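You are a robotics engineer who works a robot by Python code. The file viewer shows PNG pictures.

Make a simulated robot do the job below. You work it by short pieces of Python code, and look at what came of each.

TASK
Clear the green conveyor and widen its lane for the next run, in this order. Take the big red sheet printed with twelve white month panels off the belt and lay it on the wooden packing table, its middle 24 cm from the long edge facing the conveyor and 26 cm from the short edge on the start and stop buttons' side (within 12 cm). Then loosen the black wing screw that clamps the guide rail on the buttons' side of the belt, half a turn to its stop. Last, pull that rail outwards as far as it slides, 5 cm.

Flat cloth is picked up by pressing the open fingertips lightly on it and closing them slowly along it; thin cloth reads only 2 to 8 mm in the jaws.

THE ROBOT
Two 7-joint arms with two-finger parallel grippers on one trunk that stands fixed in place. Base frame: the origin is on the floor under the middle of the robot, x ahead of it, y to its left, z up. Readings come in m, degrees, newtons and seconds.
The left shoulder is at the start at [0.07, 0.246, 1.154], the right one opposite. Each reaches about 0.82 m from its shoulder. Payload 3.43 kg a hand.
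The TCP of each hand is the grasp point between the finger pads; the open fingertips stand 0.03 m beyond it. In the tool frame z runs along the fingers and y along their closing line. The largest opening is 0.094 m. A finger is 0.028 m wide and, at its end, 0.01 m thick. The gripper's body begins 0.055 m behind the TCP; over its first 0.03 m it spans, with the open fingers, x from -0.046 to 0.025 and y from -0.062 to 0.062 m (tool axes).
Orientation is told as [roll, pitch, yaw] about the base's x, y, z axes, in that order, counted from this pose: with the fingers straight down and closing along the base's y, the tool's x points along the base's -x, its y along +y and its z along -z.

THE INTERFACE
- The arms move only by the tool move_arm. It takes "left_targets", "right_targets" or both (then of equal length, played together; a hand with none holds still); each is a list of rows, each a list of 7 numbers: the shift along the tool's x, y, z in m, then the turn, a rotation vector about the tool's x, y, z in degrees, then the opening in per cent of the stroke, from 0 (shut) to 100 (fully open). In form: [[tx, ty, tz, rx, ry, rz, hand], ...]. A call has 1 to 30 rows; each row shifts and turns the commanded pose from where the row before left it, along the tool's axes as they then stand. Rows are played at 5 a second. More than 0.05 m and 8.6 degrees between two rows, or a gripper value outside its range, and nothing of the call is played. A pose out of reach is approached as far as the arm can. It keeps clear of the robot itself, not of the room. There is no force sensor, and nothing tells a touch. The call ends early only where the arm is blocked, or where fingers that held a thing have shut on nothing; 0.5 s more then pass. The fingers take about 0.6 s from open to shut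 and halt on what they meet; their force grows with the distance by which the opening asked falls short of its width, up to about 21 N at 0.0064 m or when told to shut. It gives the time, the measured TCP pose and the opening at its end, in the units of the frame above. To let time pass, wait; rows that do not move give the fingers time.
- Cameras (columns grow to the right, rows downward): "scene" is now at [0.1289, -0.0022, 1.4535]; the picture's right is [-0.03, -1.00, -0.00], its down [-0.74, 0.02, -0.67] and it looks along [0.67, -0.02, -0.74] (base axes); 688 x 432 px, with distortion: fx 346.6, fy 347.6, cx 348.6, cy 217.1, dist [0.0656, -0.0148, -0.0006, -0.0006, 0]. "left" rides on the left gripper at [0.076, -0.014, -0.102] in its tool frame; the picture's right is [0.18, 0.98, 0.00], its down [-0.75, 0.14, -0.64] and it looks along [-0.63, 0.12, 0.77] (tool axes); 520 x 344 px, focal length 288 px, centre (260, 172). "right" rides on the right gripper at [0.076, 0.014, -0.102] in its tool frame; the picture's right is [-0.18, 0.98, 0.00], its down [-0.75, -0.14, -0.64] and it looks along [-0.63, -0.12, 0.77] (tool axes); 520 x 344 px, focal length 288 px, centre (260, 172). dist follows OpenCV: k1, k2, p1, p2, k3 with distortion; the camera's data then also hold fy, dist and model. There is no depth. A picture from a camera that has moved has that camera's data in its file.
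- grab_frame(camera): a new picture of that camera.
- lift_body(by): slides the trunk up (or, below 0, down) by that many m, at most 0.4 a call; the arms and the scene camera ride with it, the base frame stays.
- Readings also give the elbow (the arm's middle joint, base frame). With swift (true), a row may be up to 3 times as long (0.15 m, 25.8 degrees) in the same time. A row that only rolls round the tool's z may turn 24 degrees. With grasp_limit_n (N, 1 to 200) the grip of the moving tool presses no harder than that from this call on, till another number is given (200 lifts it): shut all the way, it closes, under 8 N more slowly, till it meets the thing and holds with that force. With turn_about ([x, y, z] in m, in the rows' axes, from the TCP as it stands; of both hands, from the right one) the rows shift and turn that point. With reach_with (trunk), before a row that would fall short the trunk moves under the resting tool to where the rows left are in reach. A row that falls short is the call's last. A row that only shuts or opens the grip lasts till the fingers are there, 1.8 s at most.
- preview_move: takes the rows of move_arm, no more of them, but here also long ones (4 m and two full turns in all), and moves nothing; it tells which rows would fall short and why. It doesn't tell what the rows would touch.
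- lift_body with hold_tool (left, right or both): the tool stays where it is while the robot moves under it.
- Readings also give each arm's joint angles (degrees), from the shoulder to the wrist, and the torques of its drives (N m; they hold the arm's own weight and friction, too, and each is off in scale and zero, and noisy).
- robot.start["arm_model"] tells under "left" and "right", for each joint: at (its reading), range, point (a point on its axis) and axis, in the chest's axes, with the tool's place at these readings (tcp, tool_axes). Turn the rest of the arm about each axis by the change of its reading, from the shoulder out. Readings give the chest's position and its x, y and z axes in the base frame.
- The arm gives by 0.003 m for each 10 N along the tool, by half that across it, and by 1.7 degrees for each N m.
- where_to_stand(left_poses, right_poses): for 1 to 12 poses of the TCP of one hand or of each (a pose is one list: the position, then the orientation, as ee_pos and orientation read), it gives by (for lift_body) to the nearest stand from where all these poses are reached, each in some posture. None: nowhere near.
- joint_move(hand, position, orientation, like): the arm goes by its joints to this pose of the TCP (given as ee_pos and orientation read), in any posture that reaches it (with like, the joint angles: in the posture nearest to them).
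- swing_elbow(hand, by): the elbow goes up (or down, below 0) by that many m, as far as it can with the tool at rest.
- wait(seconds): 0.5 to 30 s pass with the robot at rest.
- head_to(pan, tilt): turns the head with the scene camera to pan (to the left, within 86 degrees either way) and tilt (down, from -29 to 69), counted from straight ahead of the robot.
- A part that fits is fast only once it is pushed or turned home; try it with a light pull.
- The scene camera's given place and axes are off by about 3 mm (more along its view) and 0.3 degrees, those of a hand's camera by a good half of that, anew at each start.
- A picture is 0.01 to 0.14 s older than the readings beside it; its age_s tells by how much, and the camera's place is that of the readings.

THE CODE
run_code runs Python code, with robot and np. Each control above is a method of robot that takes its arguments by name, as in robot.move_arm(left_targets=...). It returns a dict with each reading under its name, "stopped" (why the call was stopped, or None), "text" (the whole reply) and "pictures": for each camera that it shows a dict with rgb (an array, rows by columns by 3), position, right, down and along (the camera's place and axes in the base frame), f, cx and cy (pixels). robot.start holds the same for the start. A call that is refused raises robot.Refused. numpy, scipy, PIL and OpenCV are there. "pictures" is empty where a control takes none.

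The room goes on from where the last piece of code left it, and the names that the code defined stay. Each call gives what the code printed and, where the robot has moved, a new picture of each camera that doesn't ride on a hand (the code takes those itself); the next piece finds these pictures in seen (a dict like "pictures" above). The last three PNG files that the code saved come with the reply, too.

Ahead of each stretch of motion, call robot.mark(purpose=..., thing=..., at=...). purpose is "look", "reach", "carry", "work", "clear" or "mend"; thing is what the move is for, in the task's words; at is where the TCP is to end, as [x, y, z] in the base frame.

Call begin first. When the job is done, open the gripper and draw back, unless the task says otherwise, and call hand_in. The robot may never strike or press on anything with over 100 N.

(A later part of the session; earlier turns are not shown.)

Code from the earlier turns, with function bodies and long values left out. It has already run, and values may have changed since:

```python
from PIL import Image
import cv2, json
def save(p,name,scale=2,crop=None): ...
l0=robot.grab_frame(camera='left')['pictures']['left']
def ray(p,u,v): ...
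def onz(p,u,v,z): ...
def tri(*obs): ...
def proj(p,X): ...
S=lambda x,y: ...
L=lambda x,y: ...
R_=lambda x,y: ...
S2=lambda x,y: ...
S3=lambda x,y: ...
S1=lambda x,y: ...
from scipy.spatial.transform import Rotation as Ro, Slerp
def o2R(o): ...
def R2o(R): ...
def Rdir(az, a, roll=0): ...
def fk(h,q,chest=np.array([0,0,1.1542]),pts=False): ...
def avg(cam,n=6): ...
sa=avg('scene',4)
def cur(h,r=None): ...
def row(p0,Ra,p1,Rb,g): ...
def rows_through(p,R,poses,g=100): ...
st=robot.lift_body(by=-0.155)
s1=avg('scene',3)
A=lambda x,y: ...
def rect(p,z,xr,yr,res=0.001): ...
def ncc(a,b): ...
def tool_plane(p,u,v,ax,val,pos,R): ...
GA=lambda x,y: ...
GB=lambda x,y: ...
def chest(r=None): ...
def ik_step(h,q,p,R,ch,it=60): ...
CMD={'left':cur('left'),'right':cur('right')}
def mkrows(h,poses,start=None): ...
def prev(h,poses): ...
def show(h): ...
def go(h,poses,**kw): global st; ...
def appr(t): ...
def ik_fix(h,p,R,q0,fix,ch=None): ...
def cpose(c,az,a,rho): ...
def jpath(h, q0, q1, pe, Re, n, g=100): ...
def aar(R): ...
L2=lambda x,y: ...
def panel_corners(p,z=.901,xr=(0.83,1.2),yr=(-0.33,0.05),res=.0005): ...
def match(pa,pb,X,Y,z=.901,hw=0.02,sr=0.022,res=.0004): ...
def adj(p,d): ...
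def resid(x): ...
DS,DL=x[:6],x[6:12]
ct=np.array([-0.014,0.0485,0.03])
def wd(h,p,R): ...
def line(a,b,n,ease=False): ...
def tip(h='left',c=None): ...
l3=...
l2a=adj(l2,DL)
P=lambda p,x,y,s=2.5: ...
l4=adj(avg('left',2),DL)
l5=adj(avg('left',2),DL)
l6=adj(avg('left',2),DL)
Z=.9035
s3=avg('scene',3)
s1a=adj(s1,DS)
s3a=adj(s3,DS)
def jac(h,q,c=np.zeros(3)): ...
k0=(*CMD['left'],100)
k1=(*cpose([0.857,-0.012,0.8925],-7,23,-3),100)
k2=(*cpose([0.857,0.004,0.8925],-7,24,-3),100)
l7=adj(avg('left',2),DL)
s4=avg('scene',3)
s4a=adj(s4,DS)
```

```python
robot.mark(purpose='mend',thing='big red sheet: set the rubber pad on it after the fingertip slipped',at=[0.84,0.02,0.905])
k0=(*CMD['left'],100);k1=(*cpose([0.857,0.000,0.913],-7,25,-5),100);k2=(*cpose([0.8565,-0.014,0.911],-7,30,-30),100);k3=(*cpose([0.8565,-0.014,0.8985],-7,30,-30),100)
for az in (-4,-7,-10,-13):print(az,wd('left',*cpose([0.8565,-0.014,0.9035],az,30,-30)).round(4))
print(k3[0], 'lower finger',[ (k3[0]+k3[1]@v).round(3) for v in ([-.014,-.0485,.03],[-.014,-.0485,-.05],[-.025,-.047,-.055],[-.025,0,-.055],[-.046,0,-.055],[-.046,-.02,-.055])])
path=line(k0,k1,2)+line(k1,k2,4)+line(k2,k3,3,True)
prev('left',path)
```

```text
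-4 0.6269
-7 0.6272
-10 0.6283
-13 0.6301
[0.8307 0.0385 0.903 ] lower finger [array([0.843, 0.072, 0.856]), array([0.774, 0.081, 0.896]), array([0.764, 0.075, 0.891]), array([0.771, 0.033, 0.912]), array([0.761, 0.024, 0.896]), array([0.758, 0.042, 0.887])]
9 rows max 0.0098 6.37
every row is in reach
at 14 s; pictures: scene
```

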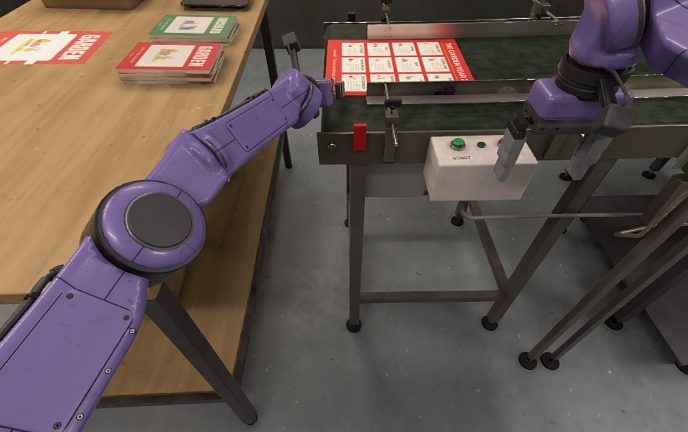

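```python
def chest(r=None): return np.array([0,0,(r or st)['chest position'][2]])
k2=(*cpose([0.857,-0.012,0.911],-5,29,-30),100);k3=(*cpose([0.857,-0.012,0.8982],-5,29,-30),100);k4=(*cpose([0.857,0.003,0.8982],-5,29,-30),100)
print(wd('left',*k3[:2]))
go('left',line(k0,k1,2)+line(k1,k2,4)+line(k2,k3,4,True));print(tip())
l8=adj(avg('left',1),DL);save(l8,'a.png',2.5)
go('left',line(k3,k4,4));print(tip())
l9=adj(avg('left',1),DL);save(l9,'b.png',2.5)
```

```text
0.6243126867108157
t 16.4 stopped None chest [-0.0005, -0.0003, 0.9999]
  ee_pos [0.8296, 0.0417, 0.9087]
  orientation [41.3, 48.8, -135.5]
  grip_width 0.0939
  joint angles [98.1, -8.9, 50.3, 21.6, 85.3, 35.1, 64.4]
  joint torques [14.26, -0.3, 1.42, -0.37, 0.17, 0.54, -0.31]
  elbow [0.351, 0.1795, 1.0196]
  cmd [0.8293 0.0396 0.9021] [  42.1   49.2 -135. ]
[ 0.8574 -0.0099  0.9044]
t 17.6 stopped None chest [-0.0008, -0.0011, 0.9976]
  ee_pos [0.8291, 0.0493, 0.9064]
  orientation [43.1, 49.4, -134.8]
  grip_width 0.0939
  joint angles [100.3, -5.5, 48.2, 28.5, 82.2, 31.6, 72.0]
  joint torques [19.39, 4.4, 0.16, -3.62, -0.49, 0.68, -0.27]
  elbow [0.3541, 0.1945, 1.0345]
  cmd [0.8293 0.0546 0.9021] [  42.1   49.2 -135. ]
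[ 0.8563 -0.0026  0.9031]
at 18 s; pictures: scene, a.png, b.png
```

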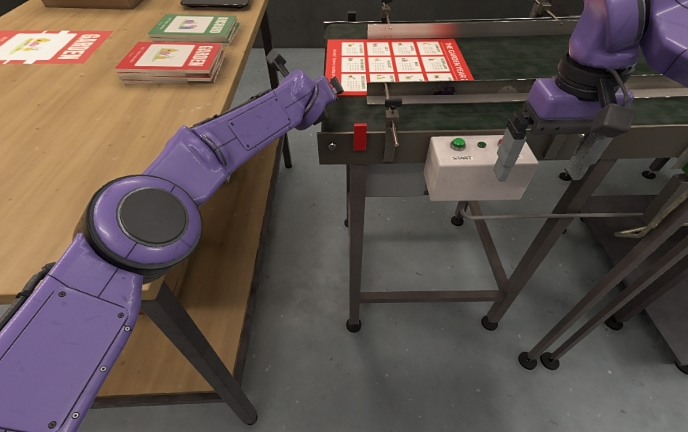

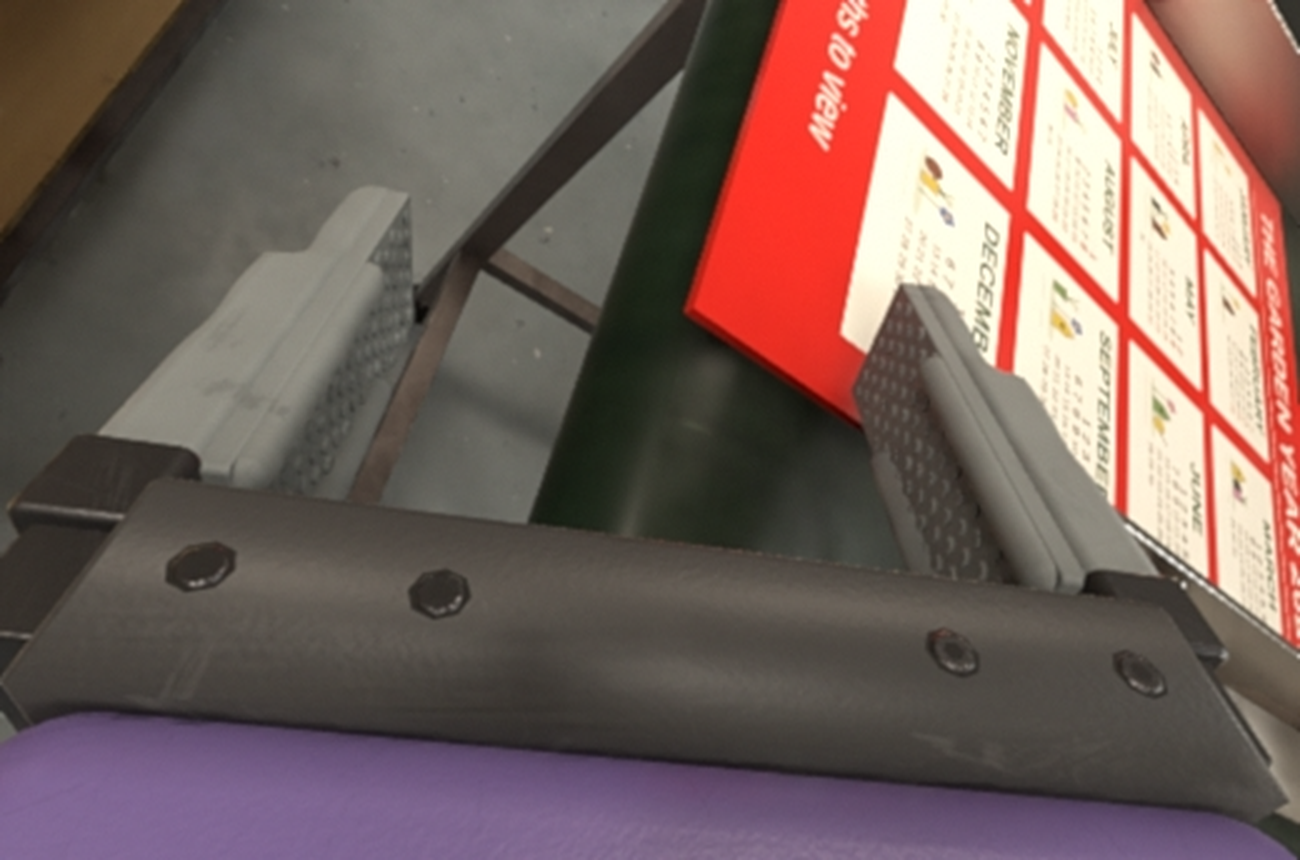

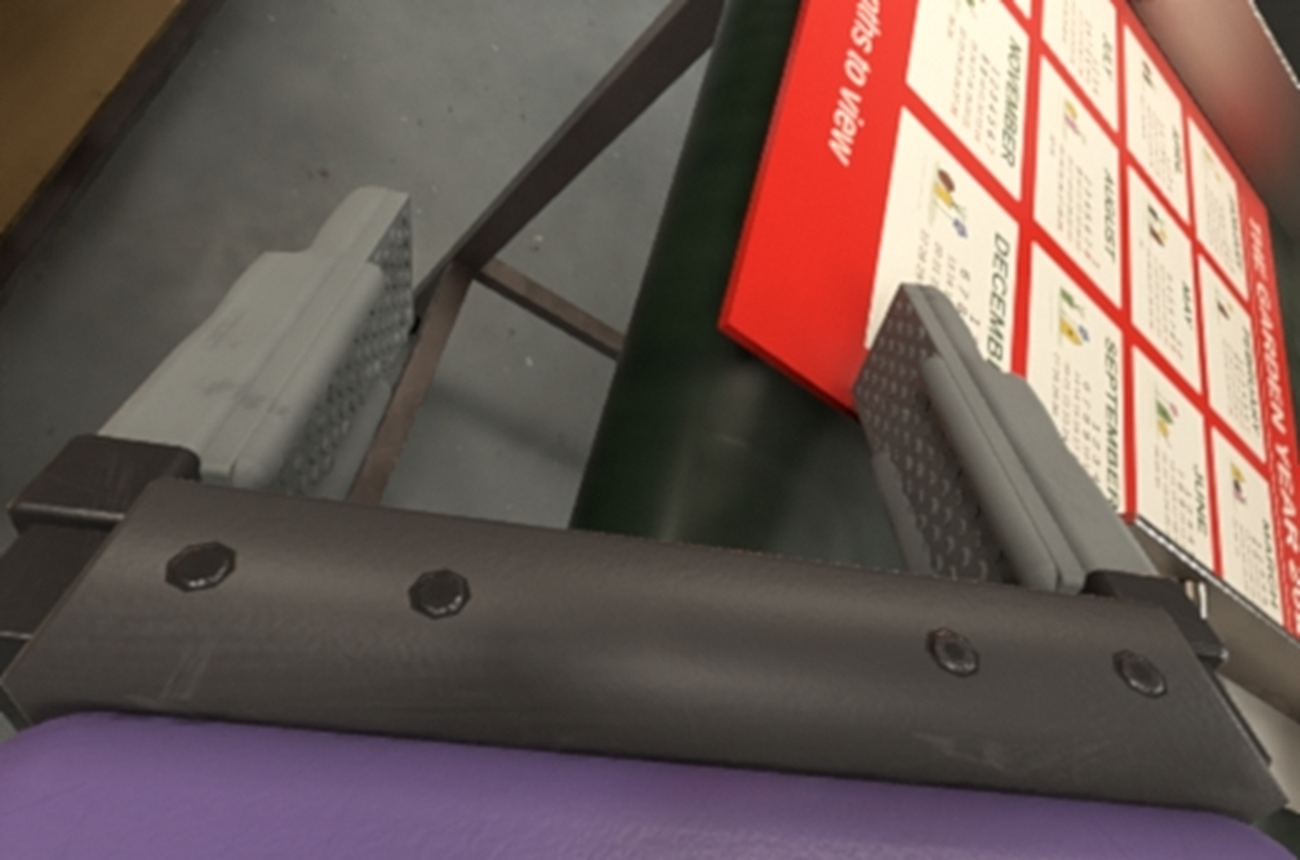

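```python
def sil(p,xs=np.arange(0.84,0.95,0.01)):
    # silhouette of the roller: scan along y on the plane z=.877
    ys=np.arange(0.06,0.02,-0.0002);out=[]
    for X in xs:
        uv=proj(p,np.c_[np.full_like(ys,X),ys,np.full_like(ys,.877)]).astype(np.float32)
        g=cv2.remap(p['rgb'][...,2].astype(np.float32),uv[0][None],uv[1][None],cv2.INTER_LINEAR)[0]
        d=cv2.GaussianBlur(np.diff(g)[None],(0,0),3)[0];out.append(ys[d.argmin()]-.0001)
    return np.median(out)
LN=[]
for n,p in dict(l2=l2a,l3=l3,l4=l4,l5=l5,l6=l6,l7=l7,l8=l8,l9=l9).items():
    y=sil(p);o=p['position'][1:];d=np.array([y,.877])-o;d/=np.linalg.norm(d);nrm=np.array([-d[1],d[0]]);LN.append((nrm,nrm@o));print(n,round(y,4),o,nrm)
for R in (.02,.025,.03,.035):
    ys=[(c-R-n[1]*(.9005-R))/n[0] for n,c in LN];print(R,np.round(ys,4))
print('corner',tri(P(l7,690,392),P(l8,693,307),P(l9,729,320)),onz(*P(l8,693,307),Z),onz(*P(l9,729,320),Z))
print('bottom',onz(*P(l8,684,312),Z-.003),onz(*P(l9,719,327),Z-.003))
print('bolt',tri((adj(sa,DS),*S2(121,972)[1:]),(s1a,*A(126,885)[1:]),(adj(l0,DL),*L(388,344)[1:])),'frame',tri((adj(sa,DS),*S2(17,889)[1:]),(s1a,*A(20,797)[1:])))
s5=avg('scene',3);save(s5,'a.png',9,(260,10,400,140));save(avg('right',2),'r.png',2);save(l9,'b.png',10,(230,80,360,190))
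```

```text
l2 0.0389 [0.0253 1.0802] [0.9978 0.0668]
l3 0.0377 [0.0451 1.0351] [ 0.9989 -0.0466]
l4 0.0367 [0.0443 1.026 ] [ 0.9987 -0.0508]
l5 0.0363 [0.0449 1.0257] [ 0.9983 -0.0574]
l6 0.0379 [0.0623 1.025 ] [ 0.9866 -0.1629]
l7 0.0393 [0.076  1.0282] [ 0.9718 -0.236 ]
l8 0.0387 [0.0924 1.01  ] [ 0.9274 -0.3741]
l9 0.0405 [0.1027 1.004 ] [ 0.898  -0.4399]
0.02 [0.0186 0.0178 0.0169 0.0165 0.0182 0.0196 0.0185 0.0199]
0.025 [0.0139 0.0126 0.0116 0.0112 0.0123 0.0132 0.0111 0.0119]
0.03 [0.0093 0.0074 0.0063 0.0059 0.0064 0.0068 0.0037 0.0039]
0.035 [ 0.0046  0.0021  0.0011  0.0006  0.0005  0.0005 -0.0037 -0.0041]
corner (array([0.8478, 0.0359, 0.9098]), [0.0009, 0.001, 0.0011]) [0.8533 0.0312 0.9035] [0.8533 0.0326 0.9035]
bottom [0.8533 0.0311 0.9005] [0.8528 0.0325 0.9005]
bolt (array([0.7101, 0.0155, 0.869 ]), [0.0021, 0.0012, 0.0013]) frame (array([0.7104, 0.0441, 0.9005]), [0.0001, 0.0001])
at 18 s; pictures: a.png, r.png, b.png
```

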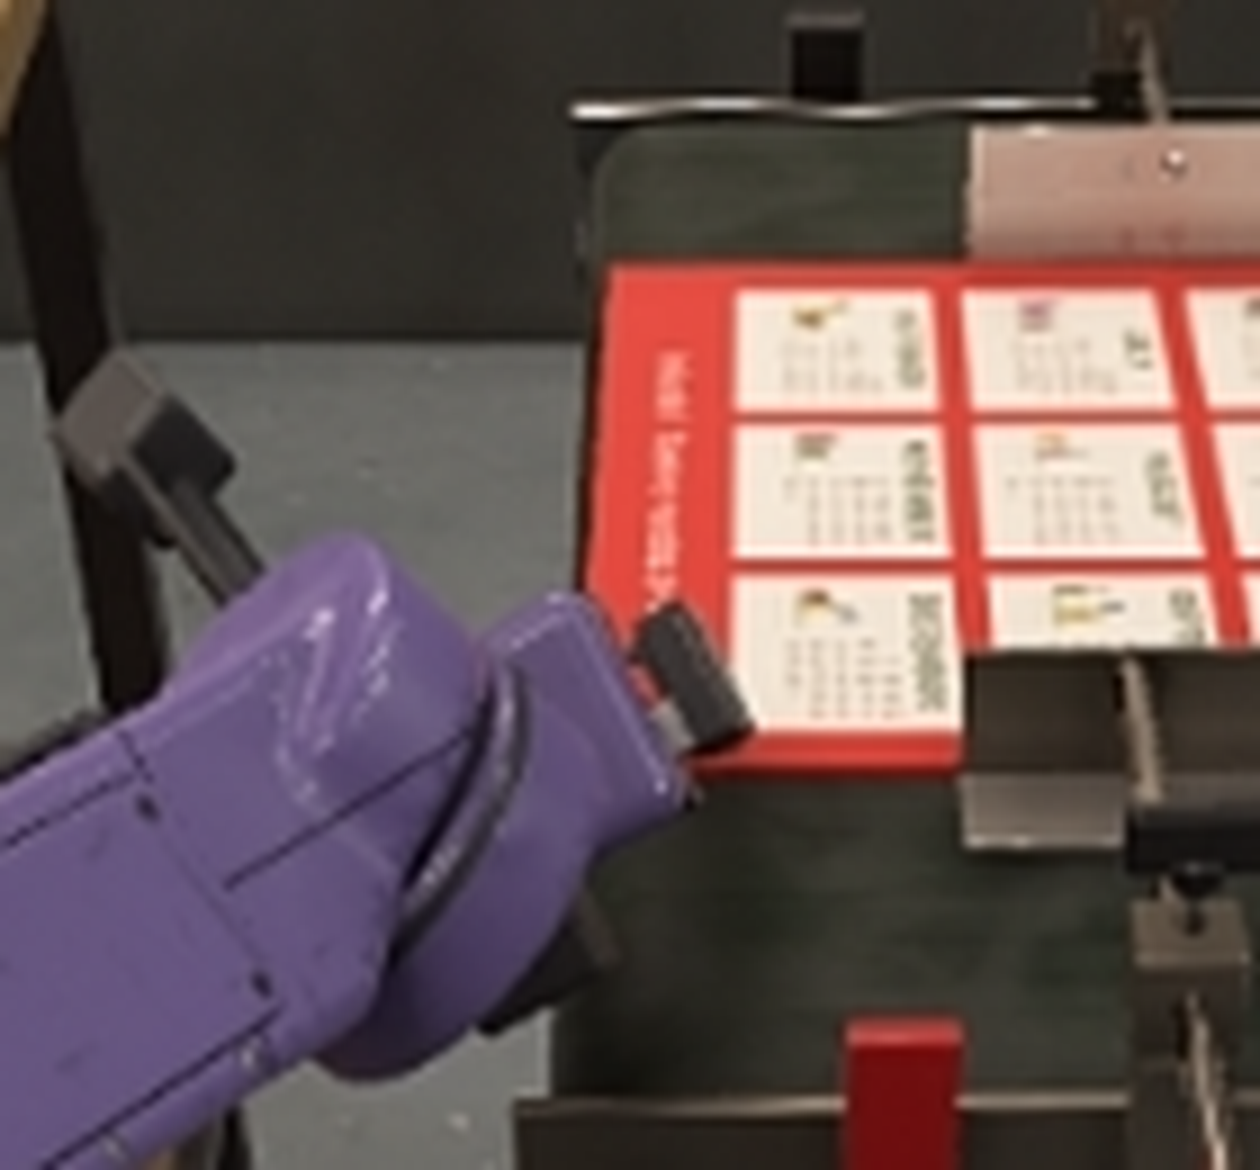

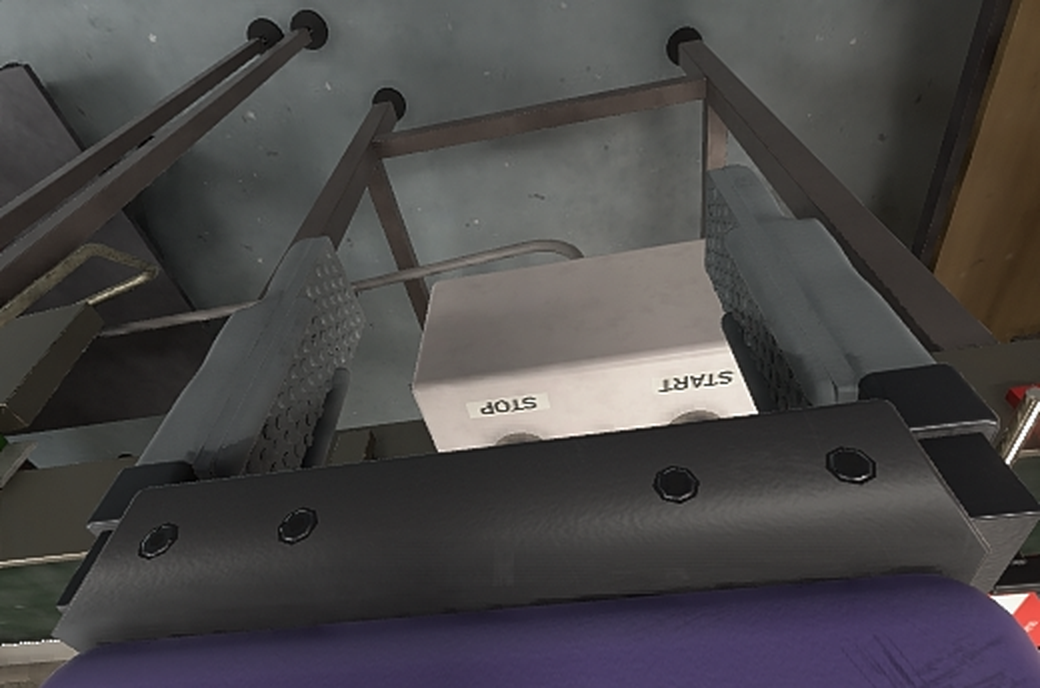

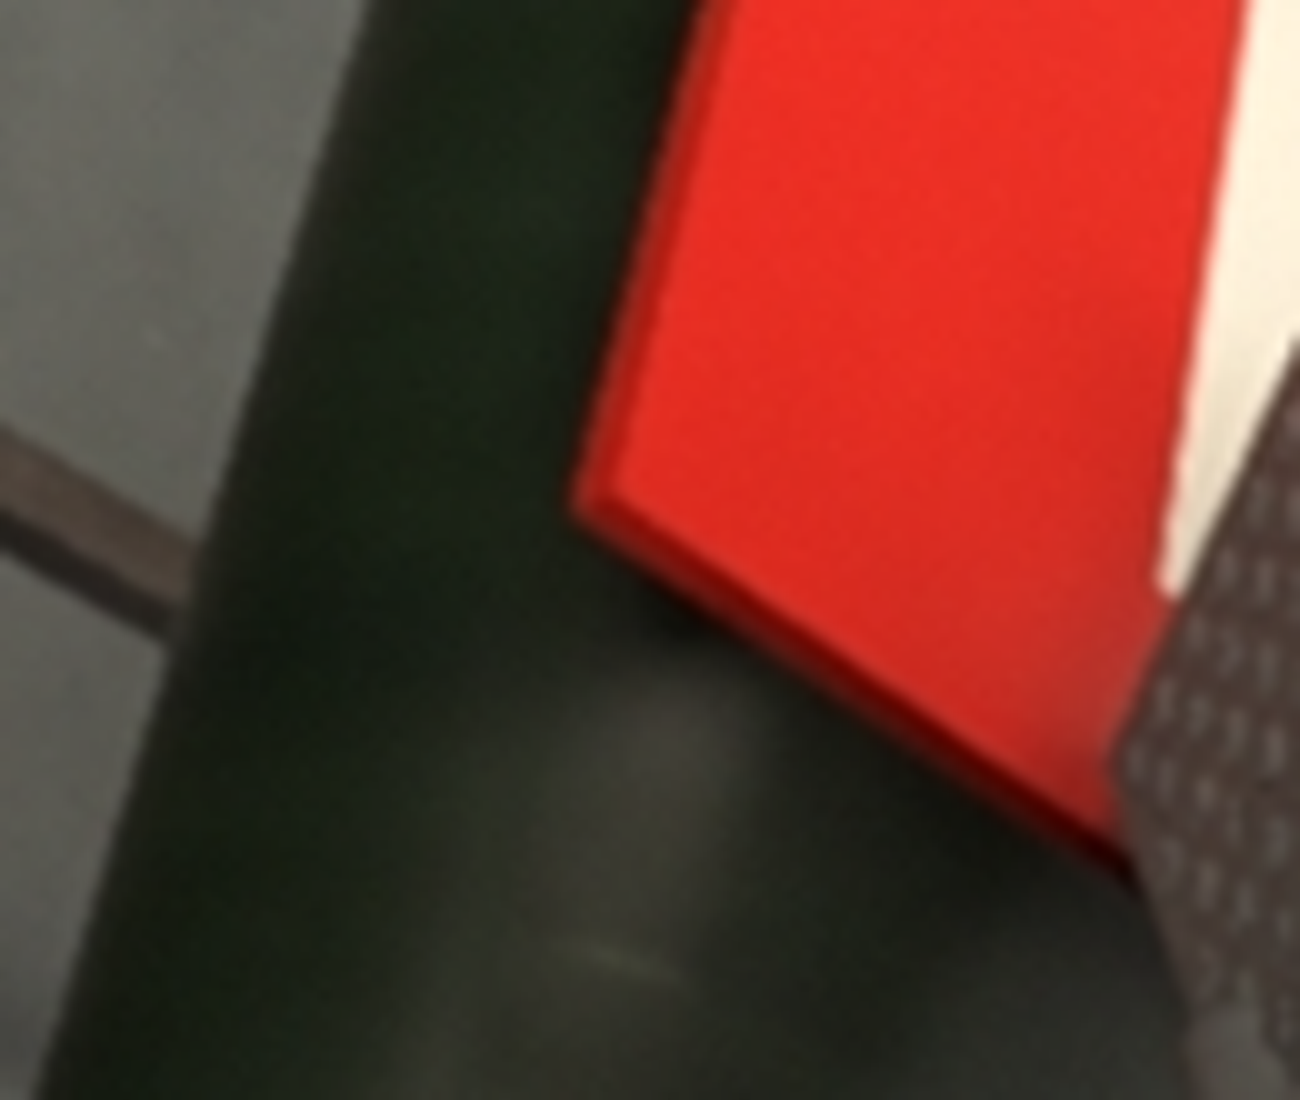

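```python
def boxpts(lo,hi,d=0.004):
    g=[np.linspace(a,b,max(2,int(np.ceil((b-a)/d))+1)) for a,b in zip(lo,hi)]
    return np.stack(np.meshgrid(*g,indexing='ij'),-1).reshape(-1,3)
def sph(c,r,n=300):
    v=np.random.RandomState(0).randn(n,3);return np.array(c)+r*v/np.linalg.norm(v,axis=1)[:,None]
def handpts(h,g):
    o=0.0015+0.047*g/100;cy=-0.016 if h=='left' else 0.016
    f=np.vstack([boxpts([-.014,o,.005],[.014,o+.01,.03],.002),boxpts([-.014,o,-.07],[.014,o+.014,.005])])
    an=np.linspace(0,2*np.pi,40)
    return dict(fp=f,fm=f*[1,-1,1],body=boxpts([-.025,-.047,-.102],[.025,.047,-.055],.006),prot=boxpts([-.05,-.022,-.105],[-.025,.022,-.055],.006),
      ring=np.vstack([np.c_[.04*np.cos(an),.04*np.sin(an),np.full(40,z)] for z in (-.105,-.12,-.135,-.15)]),wrist=sph([0,0,-.19],.06),cam=np.vstack([sph([.085,cy,-.113],.024),boxpts([.03,-.015,-.135],[.08,.015,-.11],.008)]))
def sdbox(Pp,lo,hi):
    lo,hi=np.array(lo),np.array(hi);q=np.abs(Pp-(lo+hi)/2)-(hi-lo)/2;return np.linalg.norm(np.maximum(q,0),axis=1)+np.minimum(q.max(1),0)
ENV=dict(frame=([.705,-1.5,.826],[.716,.045,.901]),refl=([.695,-.053,.87],[.708,-.027,.93]),rail=([.8,-1.2,.9],[.847,-.06,.937]),post=([.697,-.113,.83],[.722,-.087,.943]),wing=([.7,-.118,.943],[.716,-.083,.978]),
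  rod=([.625,-.104,.925],[.85,-.096,.936]),box=([.61,-.37,.8],[.705,-.17,.912]),table=([.375,.253,.85],[1.72,1.05,.885]),stack=([.92,.28,.88],[1.1,.52,.92]))
def clear(h,p,R,g,skip=()):
    out=[]
    for n,pts in handpts(h,g).items():
        W=p+pts@R.T
        d={k:sdbox(W,*v).min() for k,v in ENV.items() if k not in skip}
        m=W[:,0]>.71
        if m.any():d['belt']=(np.hypot(np.maximum(W[m,1]-.014,0),W[m,2]-.8765)-.024).min()
        k=min(d,key=d.get);out.append((round(float(d[k])*1000,1),n,k))
    return sorted(out)[:3]
ch=np.array([.014,.0485,.03])
def hpose(c,s,az=-25,g=100):
    R=Ro.from_euler('x',s,degrees=True).as_matrix()@Rdir(az,0,90);return (np.array(c)-R@[.014,.0015+.047*g/100,.03],R,g)
k0=(*CMD['left'],100);k1=(*cpose([0.855,0.008,0.915],-6,28,-25),100)
h0=hpose([0.868,0.046,0.886],24);h1=hpose([0.870,0.0345,0.886],24);h2=hpose([0.870,0.028,0.899],24);h3=hpose([0.870,0.027,0.909],24)
mid=line(k1,h0,17)
mid=[(p+np.array([-0.008,0.012,0.012])*np.sin(np.pi*(i+1)/17),R,g) for i,(p,R,g) in enumerate(mid)]
path=line(k0,k1,1)+mid
for k in path+[h1,h2,h3]:print(k[0].round(3),aar(k[1]),round(wd('left',*k[:2]),4),clear('left',*k))
prev('left',path+[h1,h2,h3])
```

```text
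[0.83  0.061 0.922] [ -6.  28. -25.] 0.6171 [(14.5, 'fp', 'belt'), (17.7, 'prot', 'belt'), (39.7, 'body', 'belt')]
[0.83  0.062 0.925] [ -5.2  26.3 -16.4] 0.614 [(11.9, 'fp', 'belt'), (16.8, 'prot', 'belt'), (38.0, 'body', 'belt')]
[0.829 0.064 0.929] [-4.7 24.5 -8. ] 0.6109 [(9.3, 'fp', 'belt'), (18.3, 'prot', 'belt'), (34.6, 'body', 'belt')]
[0.829 0.065 0.932] [-4.5 22.6  0.3] 0.6078 [(6.5, 'fp', 'belt'), (22.2, 'prot', 'belt'), (29.9, 'body', 'belt')]
[0.829 0.066 0.935] [-4.6 20.8  8.5] 0.605 [(2.4, 'fp', 'belt'), (24.1, 'prot', 'frame'), (26.1, 'body', 'belt')]
[0.829 0.067 0.937] [-5.  18.9 16.6] 0.6025 [(-1.6, 'fp', 'belt'), (23.9, 'body', 'belt'), (29.6, 'prot', 'frame')]
[0.829 0.068 0.939] [-5.7 17.2 24.7] 0.6004 [(-4.8, 'fp', 'belt'), (23.7, 'body', 'belt'), (37.4, 'prot', 'frame')]
[0.829 0.068 0.941] [-6.6 15.5 32.7] 0.5989 [(-5.8, 'fp', 'belt'), (23.8, 'body', 'frame'), (38.2, 'ring', 'frame')]
[0.83  0.067 0.943] [-7.7 14.  40.6] 0.5979 [(-4.2, 'fp', 'belt'), (25.2, 'body', 'frame'), (37.8, 'ring', 'frame')]
[0.831 0.067 0.944] [-9.  12.6 48.5] 0.5975 [(-2.8, 'fp', 'belt'), (28.6, 'body', 'frame'), (37.5, 'ring', 'frame')]
[0.832 0.066 0.945] [-10.5  11.5  56.5] 0.5979 [(-3.1, 'fp', 'belt'), (29.9, 'body', 'frame'), (37.2, 'ring', 'frame')]
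[0.834 0.064 0.945] [-12.1  10.5  64.4] 0.5989 [(-4.9, 'fp', 'belt'), (27.7, 'body', 'belt'), (37.1, 'ring', 'frame')]
[0.835 0.062 0.945] [-13.8   9.8  72.3] 0.6006 [(-5.9, 'fp', 'belt'), (24.4, 'body', 'belt'), (37.1, 'ring', 'frame')]
[0.837 0.06  0.944] [-15.6   9.3  80.2] 0.603 [(-4.3, 'fp', 'belt'), (23.1, 'body', 'belt'), (37.4, 'ring', 'frame')]
[0.84  0.058 0.944] [-17.5   9.1  88.2] 0.606 [(-0.9, 'fp', 'belt'), (23.8, 'body', 'belt'), (37.9, 'ring', 'frame')]
[0.842 0.055 0.943] [-19.4   9.1  96.1] 0.6095 [(3.2, 'fp', 'belt'), (26.4, 'body', 'belt'), (30.3, 'cam', 'refl')]
[0.844 0.052 0.942] [-21.3   9.4 104. ] 0.6134 [(6.7, 'fp', 'belt'), (22.9, 'cam', 'refl'), (30.3, 'body', 'belt')]
[0.847 0.049 0.941] [-23.1   9.9 112. ] 0.6177 [(9.4, 'fp', 'belt'), (15.3, 'cam', 'frame'), (35.1, 'body', 'belt')]
[0.849 0.038 0.941] [-23.1   9.9 112. ] 0.6221 [(-1.4, 'fp', 'belt'), (10.7, 'cam', 'refl'), (24.6, 'body', 'belt')]
[0.849 0.031 0.954] [-23.1   9.9 112. ] 0.6231 [(-1.5, 'fp', 'belt'), (12.7, 'cam', 'refl'), (26.6, 'body', 'belt')]
[0.849 0.03  0.964] [-23.1   9.9 112. ] 0.6233 [(4.9, 'fp', 'belt'), (21.0, 'cam', 'refl'), (33.2, 'body', 'belt')]
21 rows max 0.021 8.44
every row is in reach
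at 18 s; pictures: scene
```

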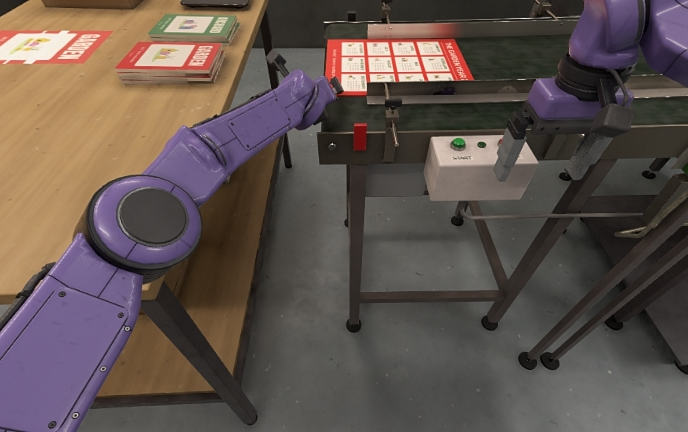

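```python
ENV['sheet']=([.85,-.32,.9005],[1.15,.034,.904])
mid=line(k1,h0,17)
mid=[(p+np.array([-0.004,0.032,0.014*(1-(i+1)/17)*2])*np.sin(np.pi*(i+1)/17),R,g) for i,(p,R,g) in enumerate(mid)]
path=line(k0,k1,1)+mid
cl=[clear('left',*k)[0] for k in path];print(cl)
if min(c[0] for c in cl)>8 and prev('left',path):
    robot.mark(purpose='reach',thing='big red sheet: its corner that stands out over the roller',at=[float(v) for v in h0[0]])
    go('left',path);print(tip(c=ch))
    l10=adj(avg('left',3),DL);save(l10,'a.png',2.5);save(avg('scene',2),'b.png',9,(260,10,400,140))
```

```text
[(11.0, 'fp', 'sheet'), (11.1, 'fp', 'sheet'), (10.4, 'fp', 'sheet'), (8.9, 'fp', 'sheet'), (6.1, 'fp', 'sheet'), (4.1, 'fp', 'sheet'), (3.7, 'fp', 'sheet'), (4.0, 'fp', 'sheet'), (3.6, 'fp', 'sheet'), (1.6, 'fp', 'sheet'), (4.7, 'fp', 'sheet'), (6.6, 'fp', 'belt'), (6.6, 'fp', 'belt'), (7.6, 'fp', 'belt'), (9.0, 'fp', 'belt'), (9.9, 'fp', 'belt'), (9.7, 'fp', 'belt'), (9.4, 'fp', 'belt')]
at 18 s; pictures: none, as the robot has not moved
```

```python
mid=line(k1,h0,17)
mid=[(p+np.array([-0.004,0.045,0.014*(1-(i+1)/17)*2])*np.sin(np.pi*(i+1)/17),R,g) for i,(p,R,g) in enumerate(mid)]
path=line(k0,k1,1)+mid
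cl=[clear('left',*k)[0] for k in path];print(min(cl))
if min(c[0] for c in cl)>8 and prev('left',path):
    robot.mark(purpose='reach',thing='big red sheet: its corner that stands out over the roller',at=[float(v) for v in h0[0]])
    go('left',path);print(tip(c=ch))
    l10=adj(avg('left',3),DL);save(l10,'a.png',2.5);save(avg('scene',2),'b.png',9,(260,10,400,140))
```

```text
(6.1, 'fp', 'sheet')
at 18 s; pictures: none, as the robot has not moved
```

```python
mid=line(k1,h0,17)
mid=[(p+np.array([-0.014,0.042,0.014*(1-(i+1)/17)*2])*np.sin(np.pi*(i+1)/17),R,g) for i,(p,R,g) in enumerate(mid)]
path=line(k0,k1,1)+mid
cl=[clear('left',*k)[0] for k in path];print(min(cl))
if min(c[0] for c in cl)>8 and prev('left',path):
    robot.mark(purpose='reach',thing='big red sheet: its corner that stands out over the roller',at=[float(v) for v in h0[0]])
    go('left',path);print(tip(c=ch))
    l10=adj(avg('left',3),DL);save(l10,'a.png',2.5);save(avg('scene',2),'b.png',9,(260,10,400,140))
```

```text
(9.4, 'fp', 'belt')
18 rows max 0.021 8.44
every row is in reach
t 22.0 stopped None chest [0.0007, -0.0001, 0.9985]
  ee_pos [0.8471, 0.0478, 0.9418]
  orientation [-79.5, -22.0, 62.9]
  grip_width 0.0939
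  joint angles [96.5, 1.6, 56.2, 29.8, -48.3, 0.5, 58.7]
  joint torques [26.31, 0.15, 3.13, -3.43, 0.05, 0.66, 0.13]
  elbow [0.3593, 0.2311, 1.015]
  cmd [0.8467 0.0494 0.9406] [-79.3 -21.6  63. ]
[0.8686 0.0446 0.8873]
at 22 s; pictures: scene, a.png, b.png
```

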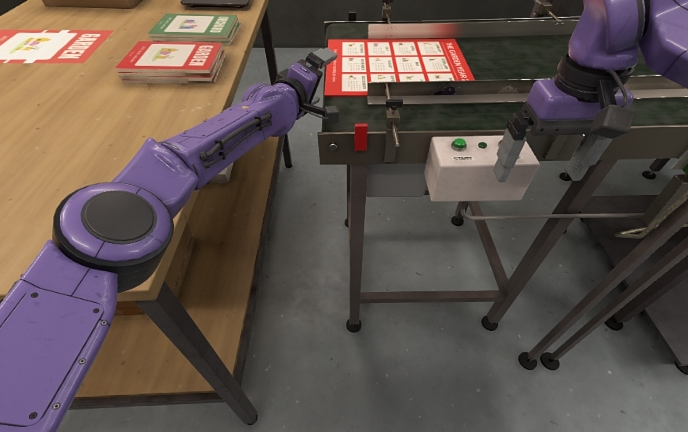

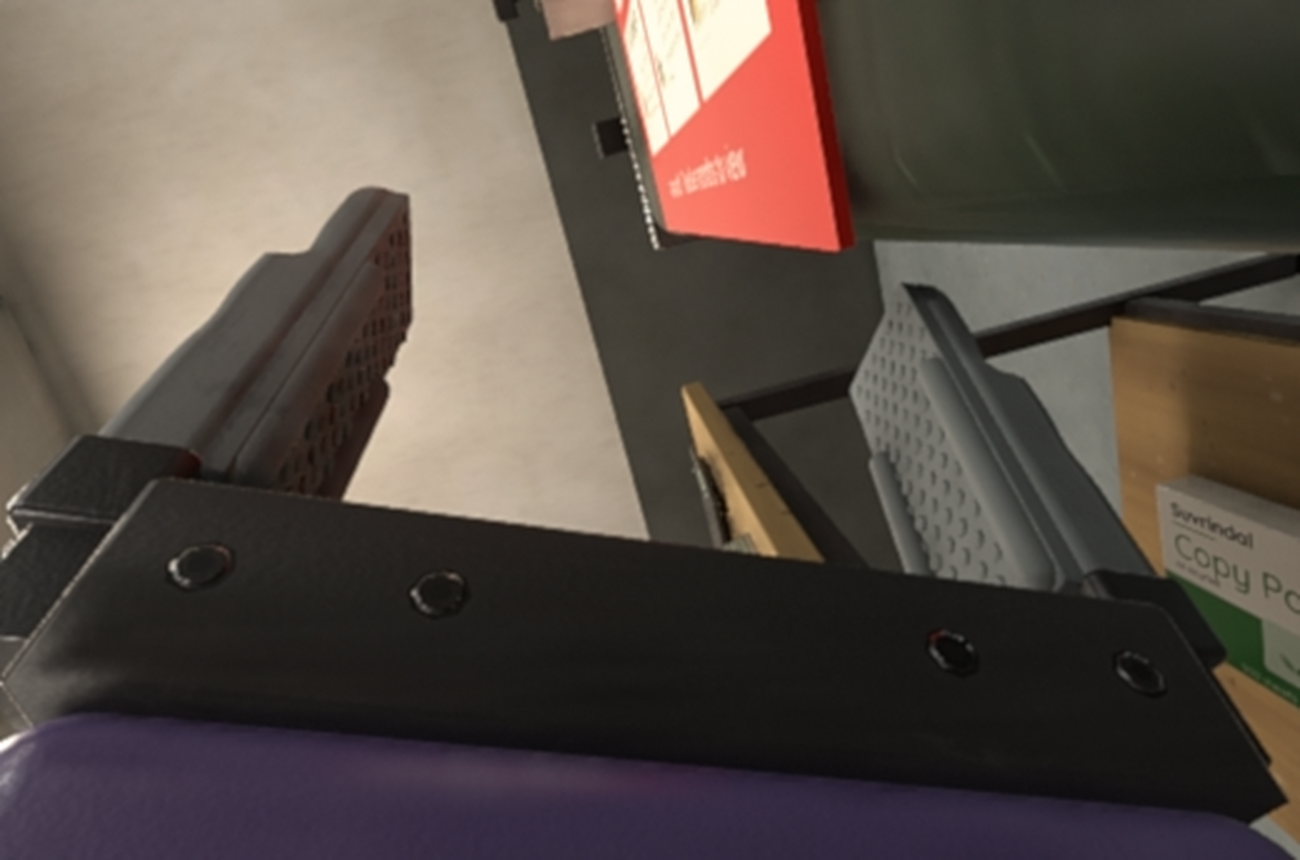

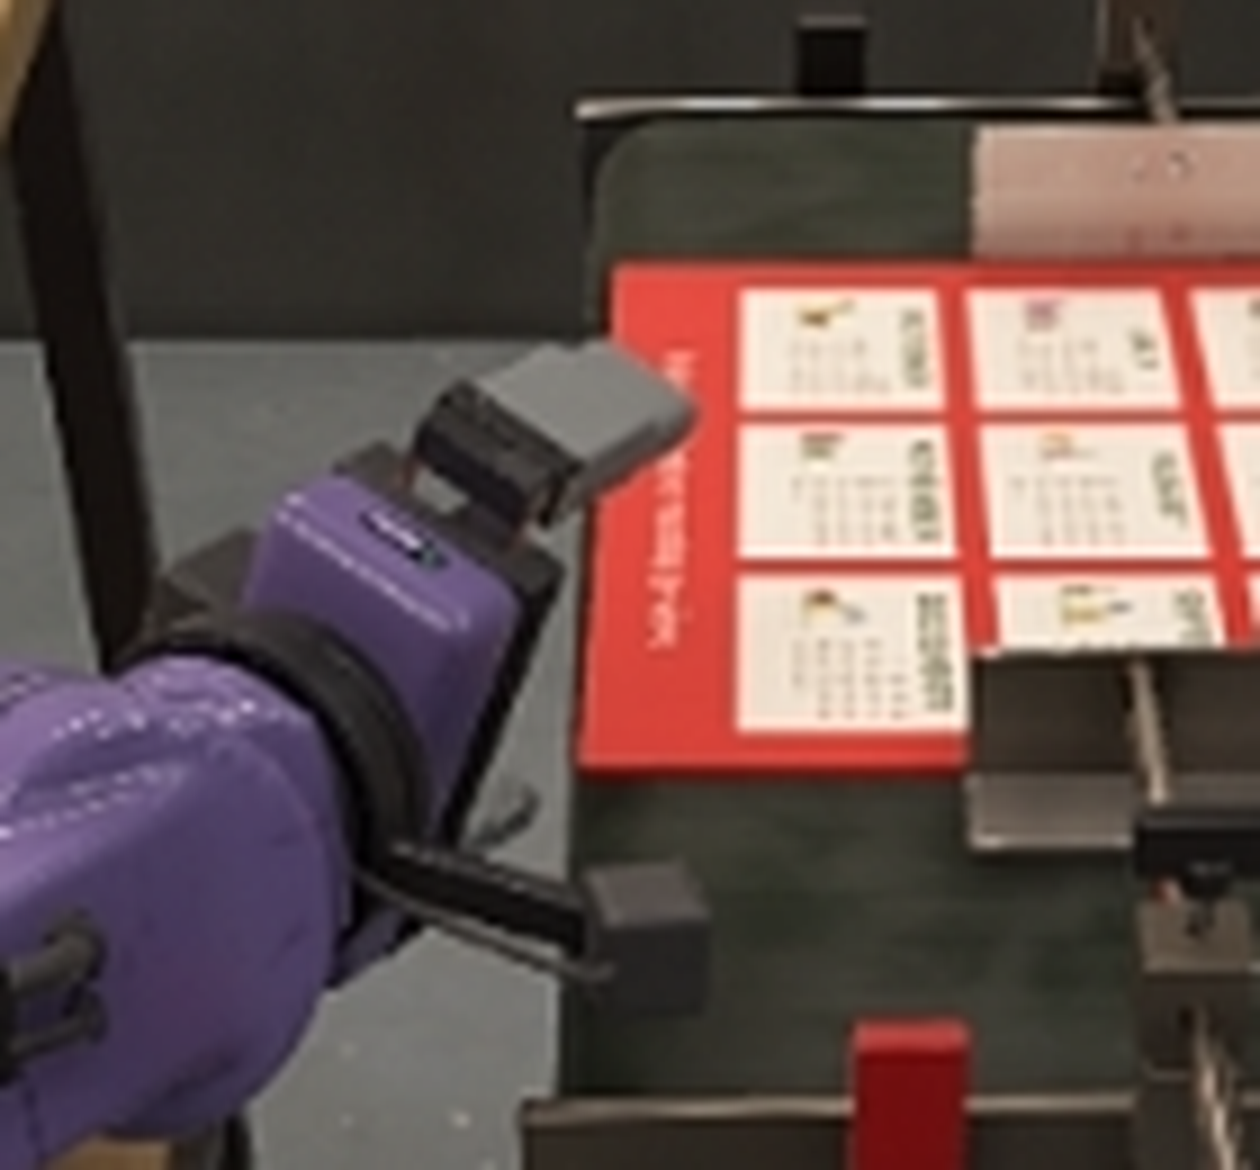

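```python
print('top',tri(P(l7,690,392),P(l9,729,320),P(l10,838,252)),'bottom',tri(P(l9,719,327),P(l10,855,247)))
o,d=ray(*P(l10,1000,241));print('roller sil',o+d*(.8765-o[2])/d[2],l10['position'])
print(proj(l10,tip(c=ch))*2.5+1.25)
robot.mark(purpose='reach',thing='big red sheet: finger under its corner',at=[0.85,0.033,0.95])
h1=hpose([0.870,0.0355,0.888],24);h15=hpose([0.870,0.0308,0.895],24)
path=line((*CMD['left'],100),h1,3)+line(h1,h15,3)
if prev('left',path):
    go('left',path);print(tip(c=ch))
    l11=adj(avg('left',2),DL);save(l11,'a.png',7,(250,20,430,180));save(avg('scene',2),'b.png',12,(280,40,380,130))
```

```text
top (array([0.8499, 0.0353, 0.9051]), [0.0012, 0.0018, 0.0024]) bottom (array([0.85  , 0.0357, 0.9019]), [0.002, 0.002])
roller sil [0.8476 0.0422 0.8765] [0.7252 0.0239 0.9425]
[892.3957 265.629 ]
6 rows max 0.0036 0.0
every row is in reach
t 23.6 stopped None chest [0.0021, 0.0008, 1.0001]
  ee_pos [0.8511, 0.0365, 0.9477]
  orientation [-79.1, -21.9, 62.9]
  grip_width 0.0939
  joint angles [94.0, -1.8, 62.7, 22.9, -49.4, -4.1, 56.0]
  joint torques [29.03, -1.69, 3.16, -2.27, 0.17, 1.14, 0.25]
  elbow [0.3569, 0.2105, 1.0052]
  cmd [0.8487 0.0342 0.9496] [-79.3 -21.6  63. ]
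[0.8723 0.0334 0.893 ]
at 24 s; pictures: scene, a.png, b.png
```

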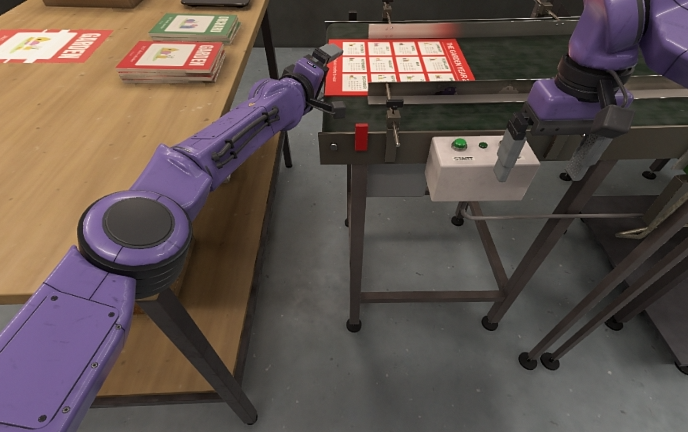

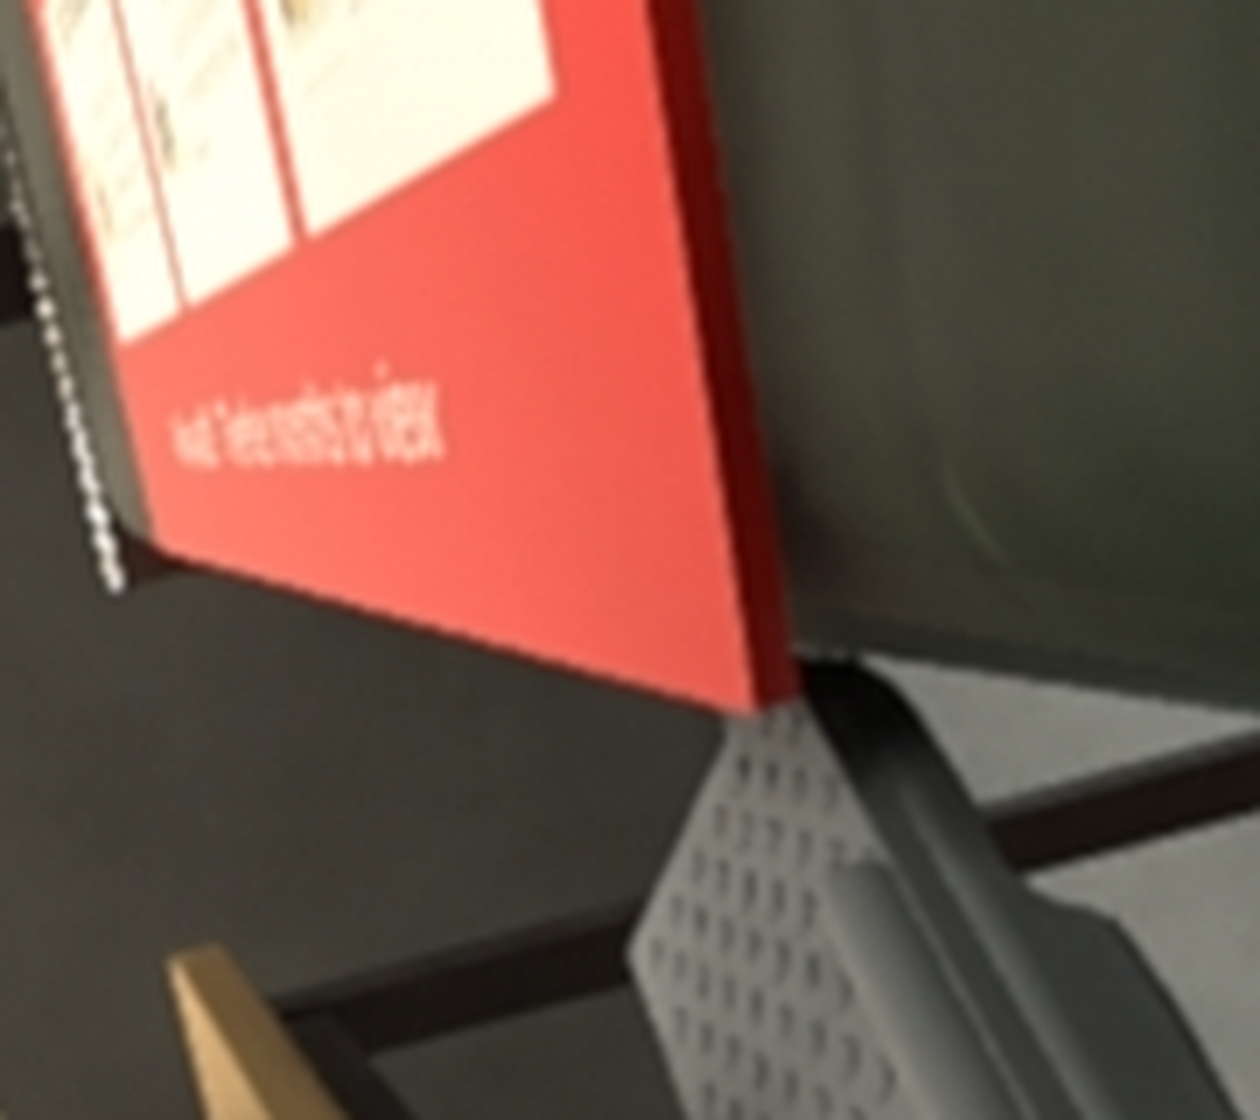

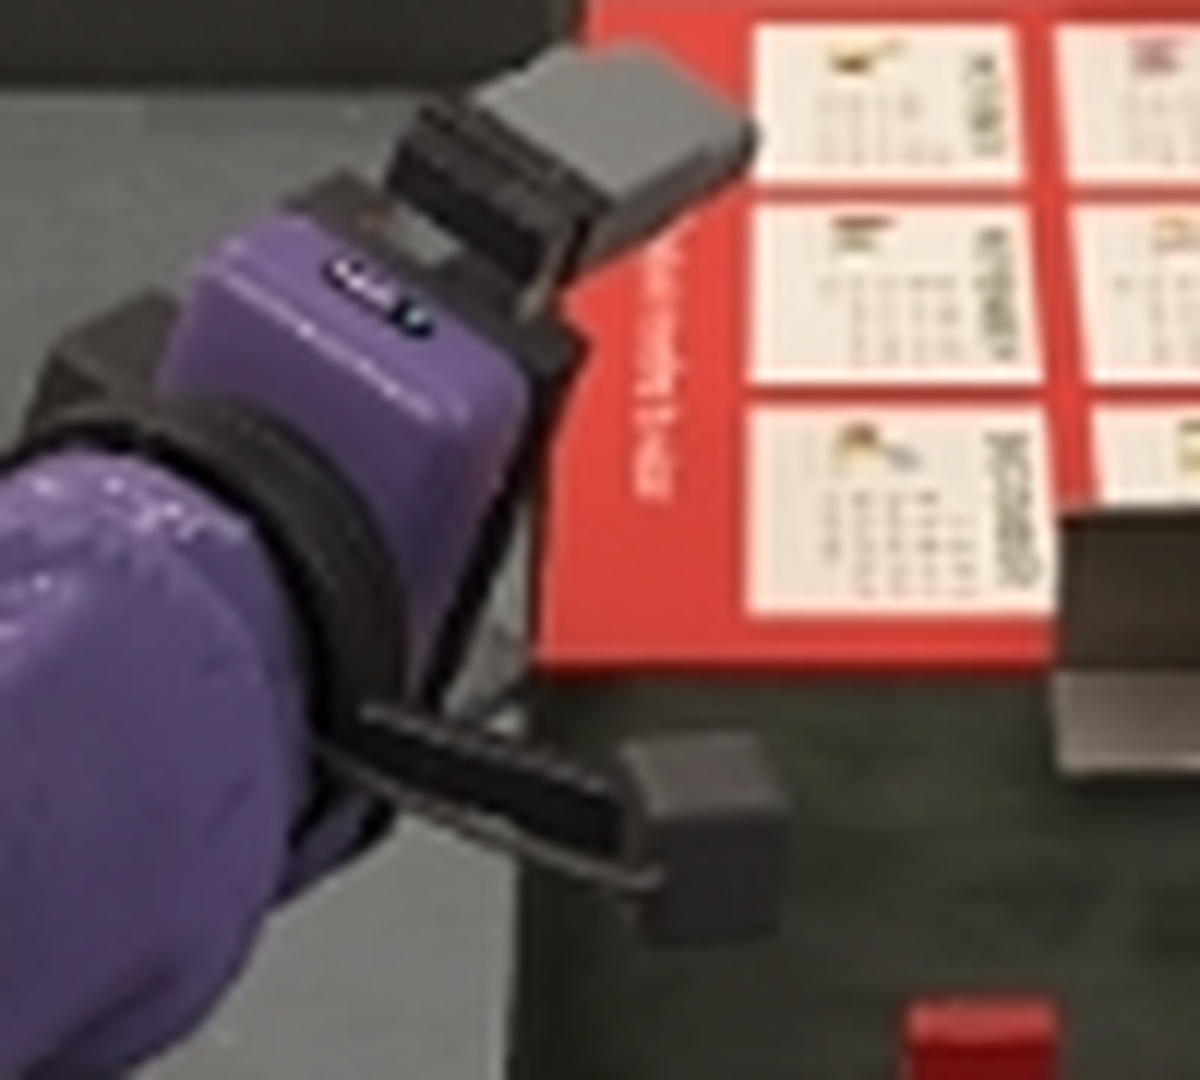

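```python
robot.mark(purpose='work',thing='big red sheet: lift its corner with the lower finger',at=[0.85,0.028,0.967])
h2=hpose([0.870,0.0275,0.901],24);h3=hpose([0.870,0.0245,0.913],24)
path=line((*CMD['left'],100),h2,3)+line(h2,h3,4)
go('left',path);print(tip(c=ch))
l12=adj(avg('left',2),DL);save(l12,'a.png',7,(250,20,430,180));save(avg('scene',2),'b.png',7,(300,20,480,130))
```

```text
t 25.5 stopped None chest [0.0001, -0.0002, 0.9981]
  ee_pos [0.8502, 0.0275, 0.969]
  orientation [-79.6, -21.9, 63.0]
  grip_width 0.0939
  joint angles [95.2, -3.7, 63.0, 20.4, -48.0, -6.4, 56.4]
  joint torques [26.2, 0.73, 2.54, -2.73, 0.01, 0.71, -0.02]
  elbow [0.3566, 0.1999, 1.0114]
  cmd [0.8487 0.0279 0.9676] [-79.3 -21.6  63. ]
[0.8718 0.0242 0.9145]
at 26 s; pictures: scene, a.png, b.png
```

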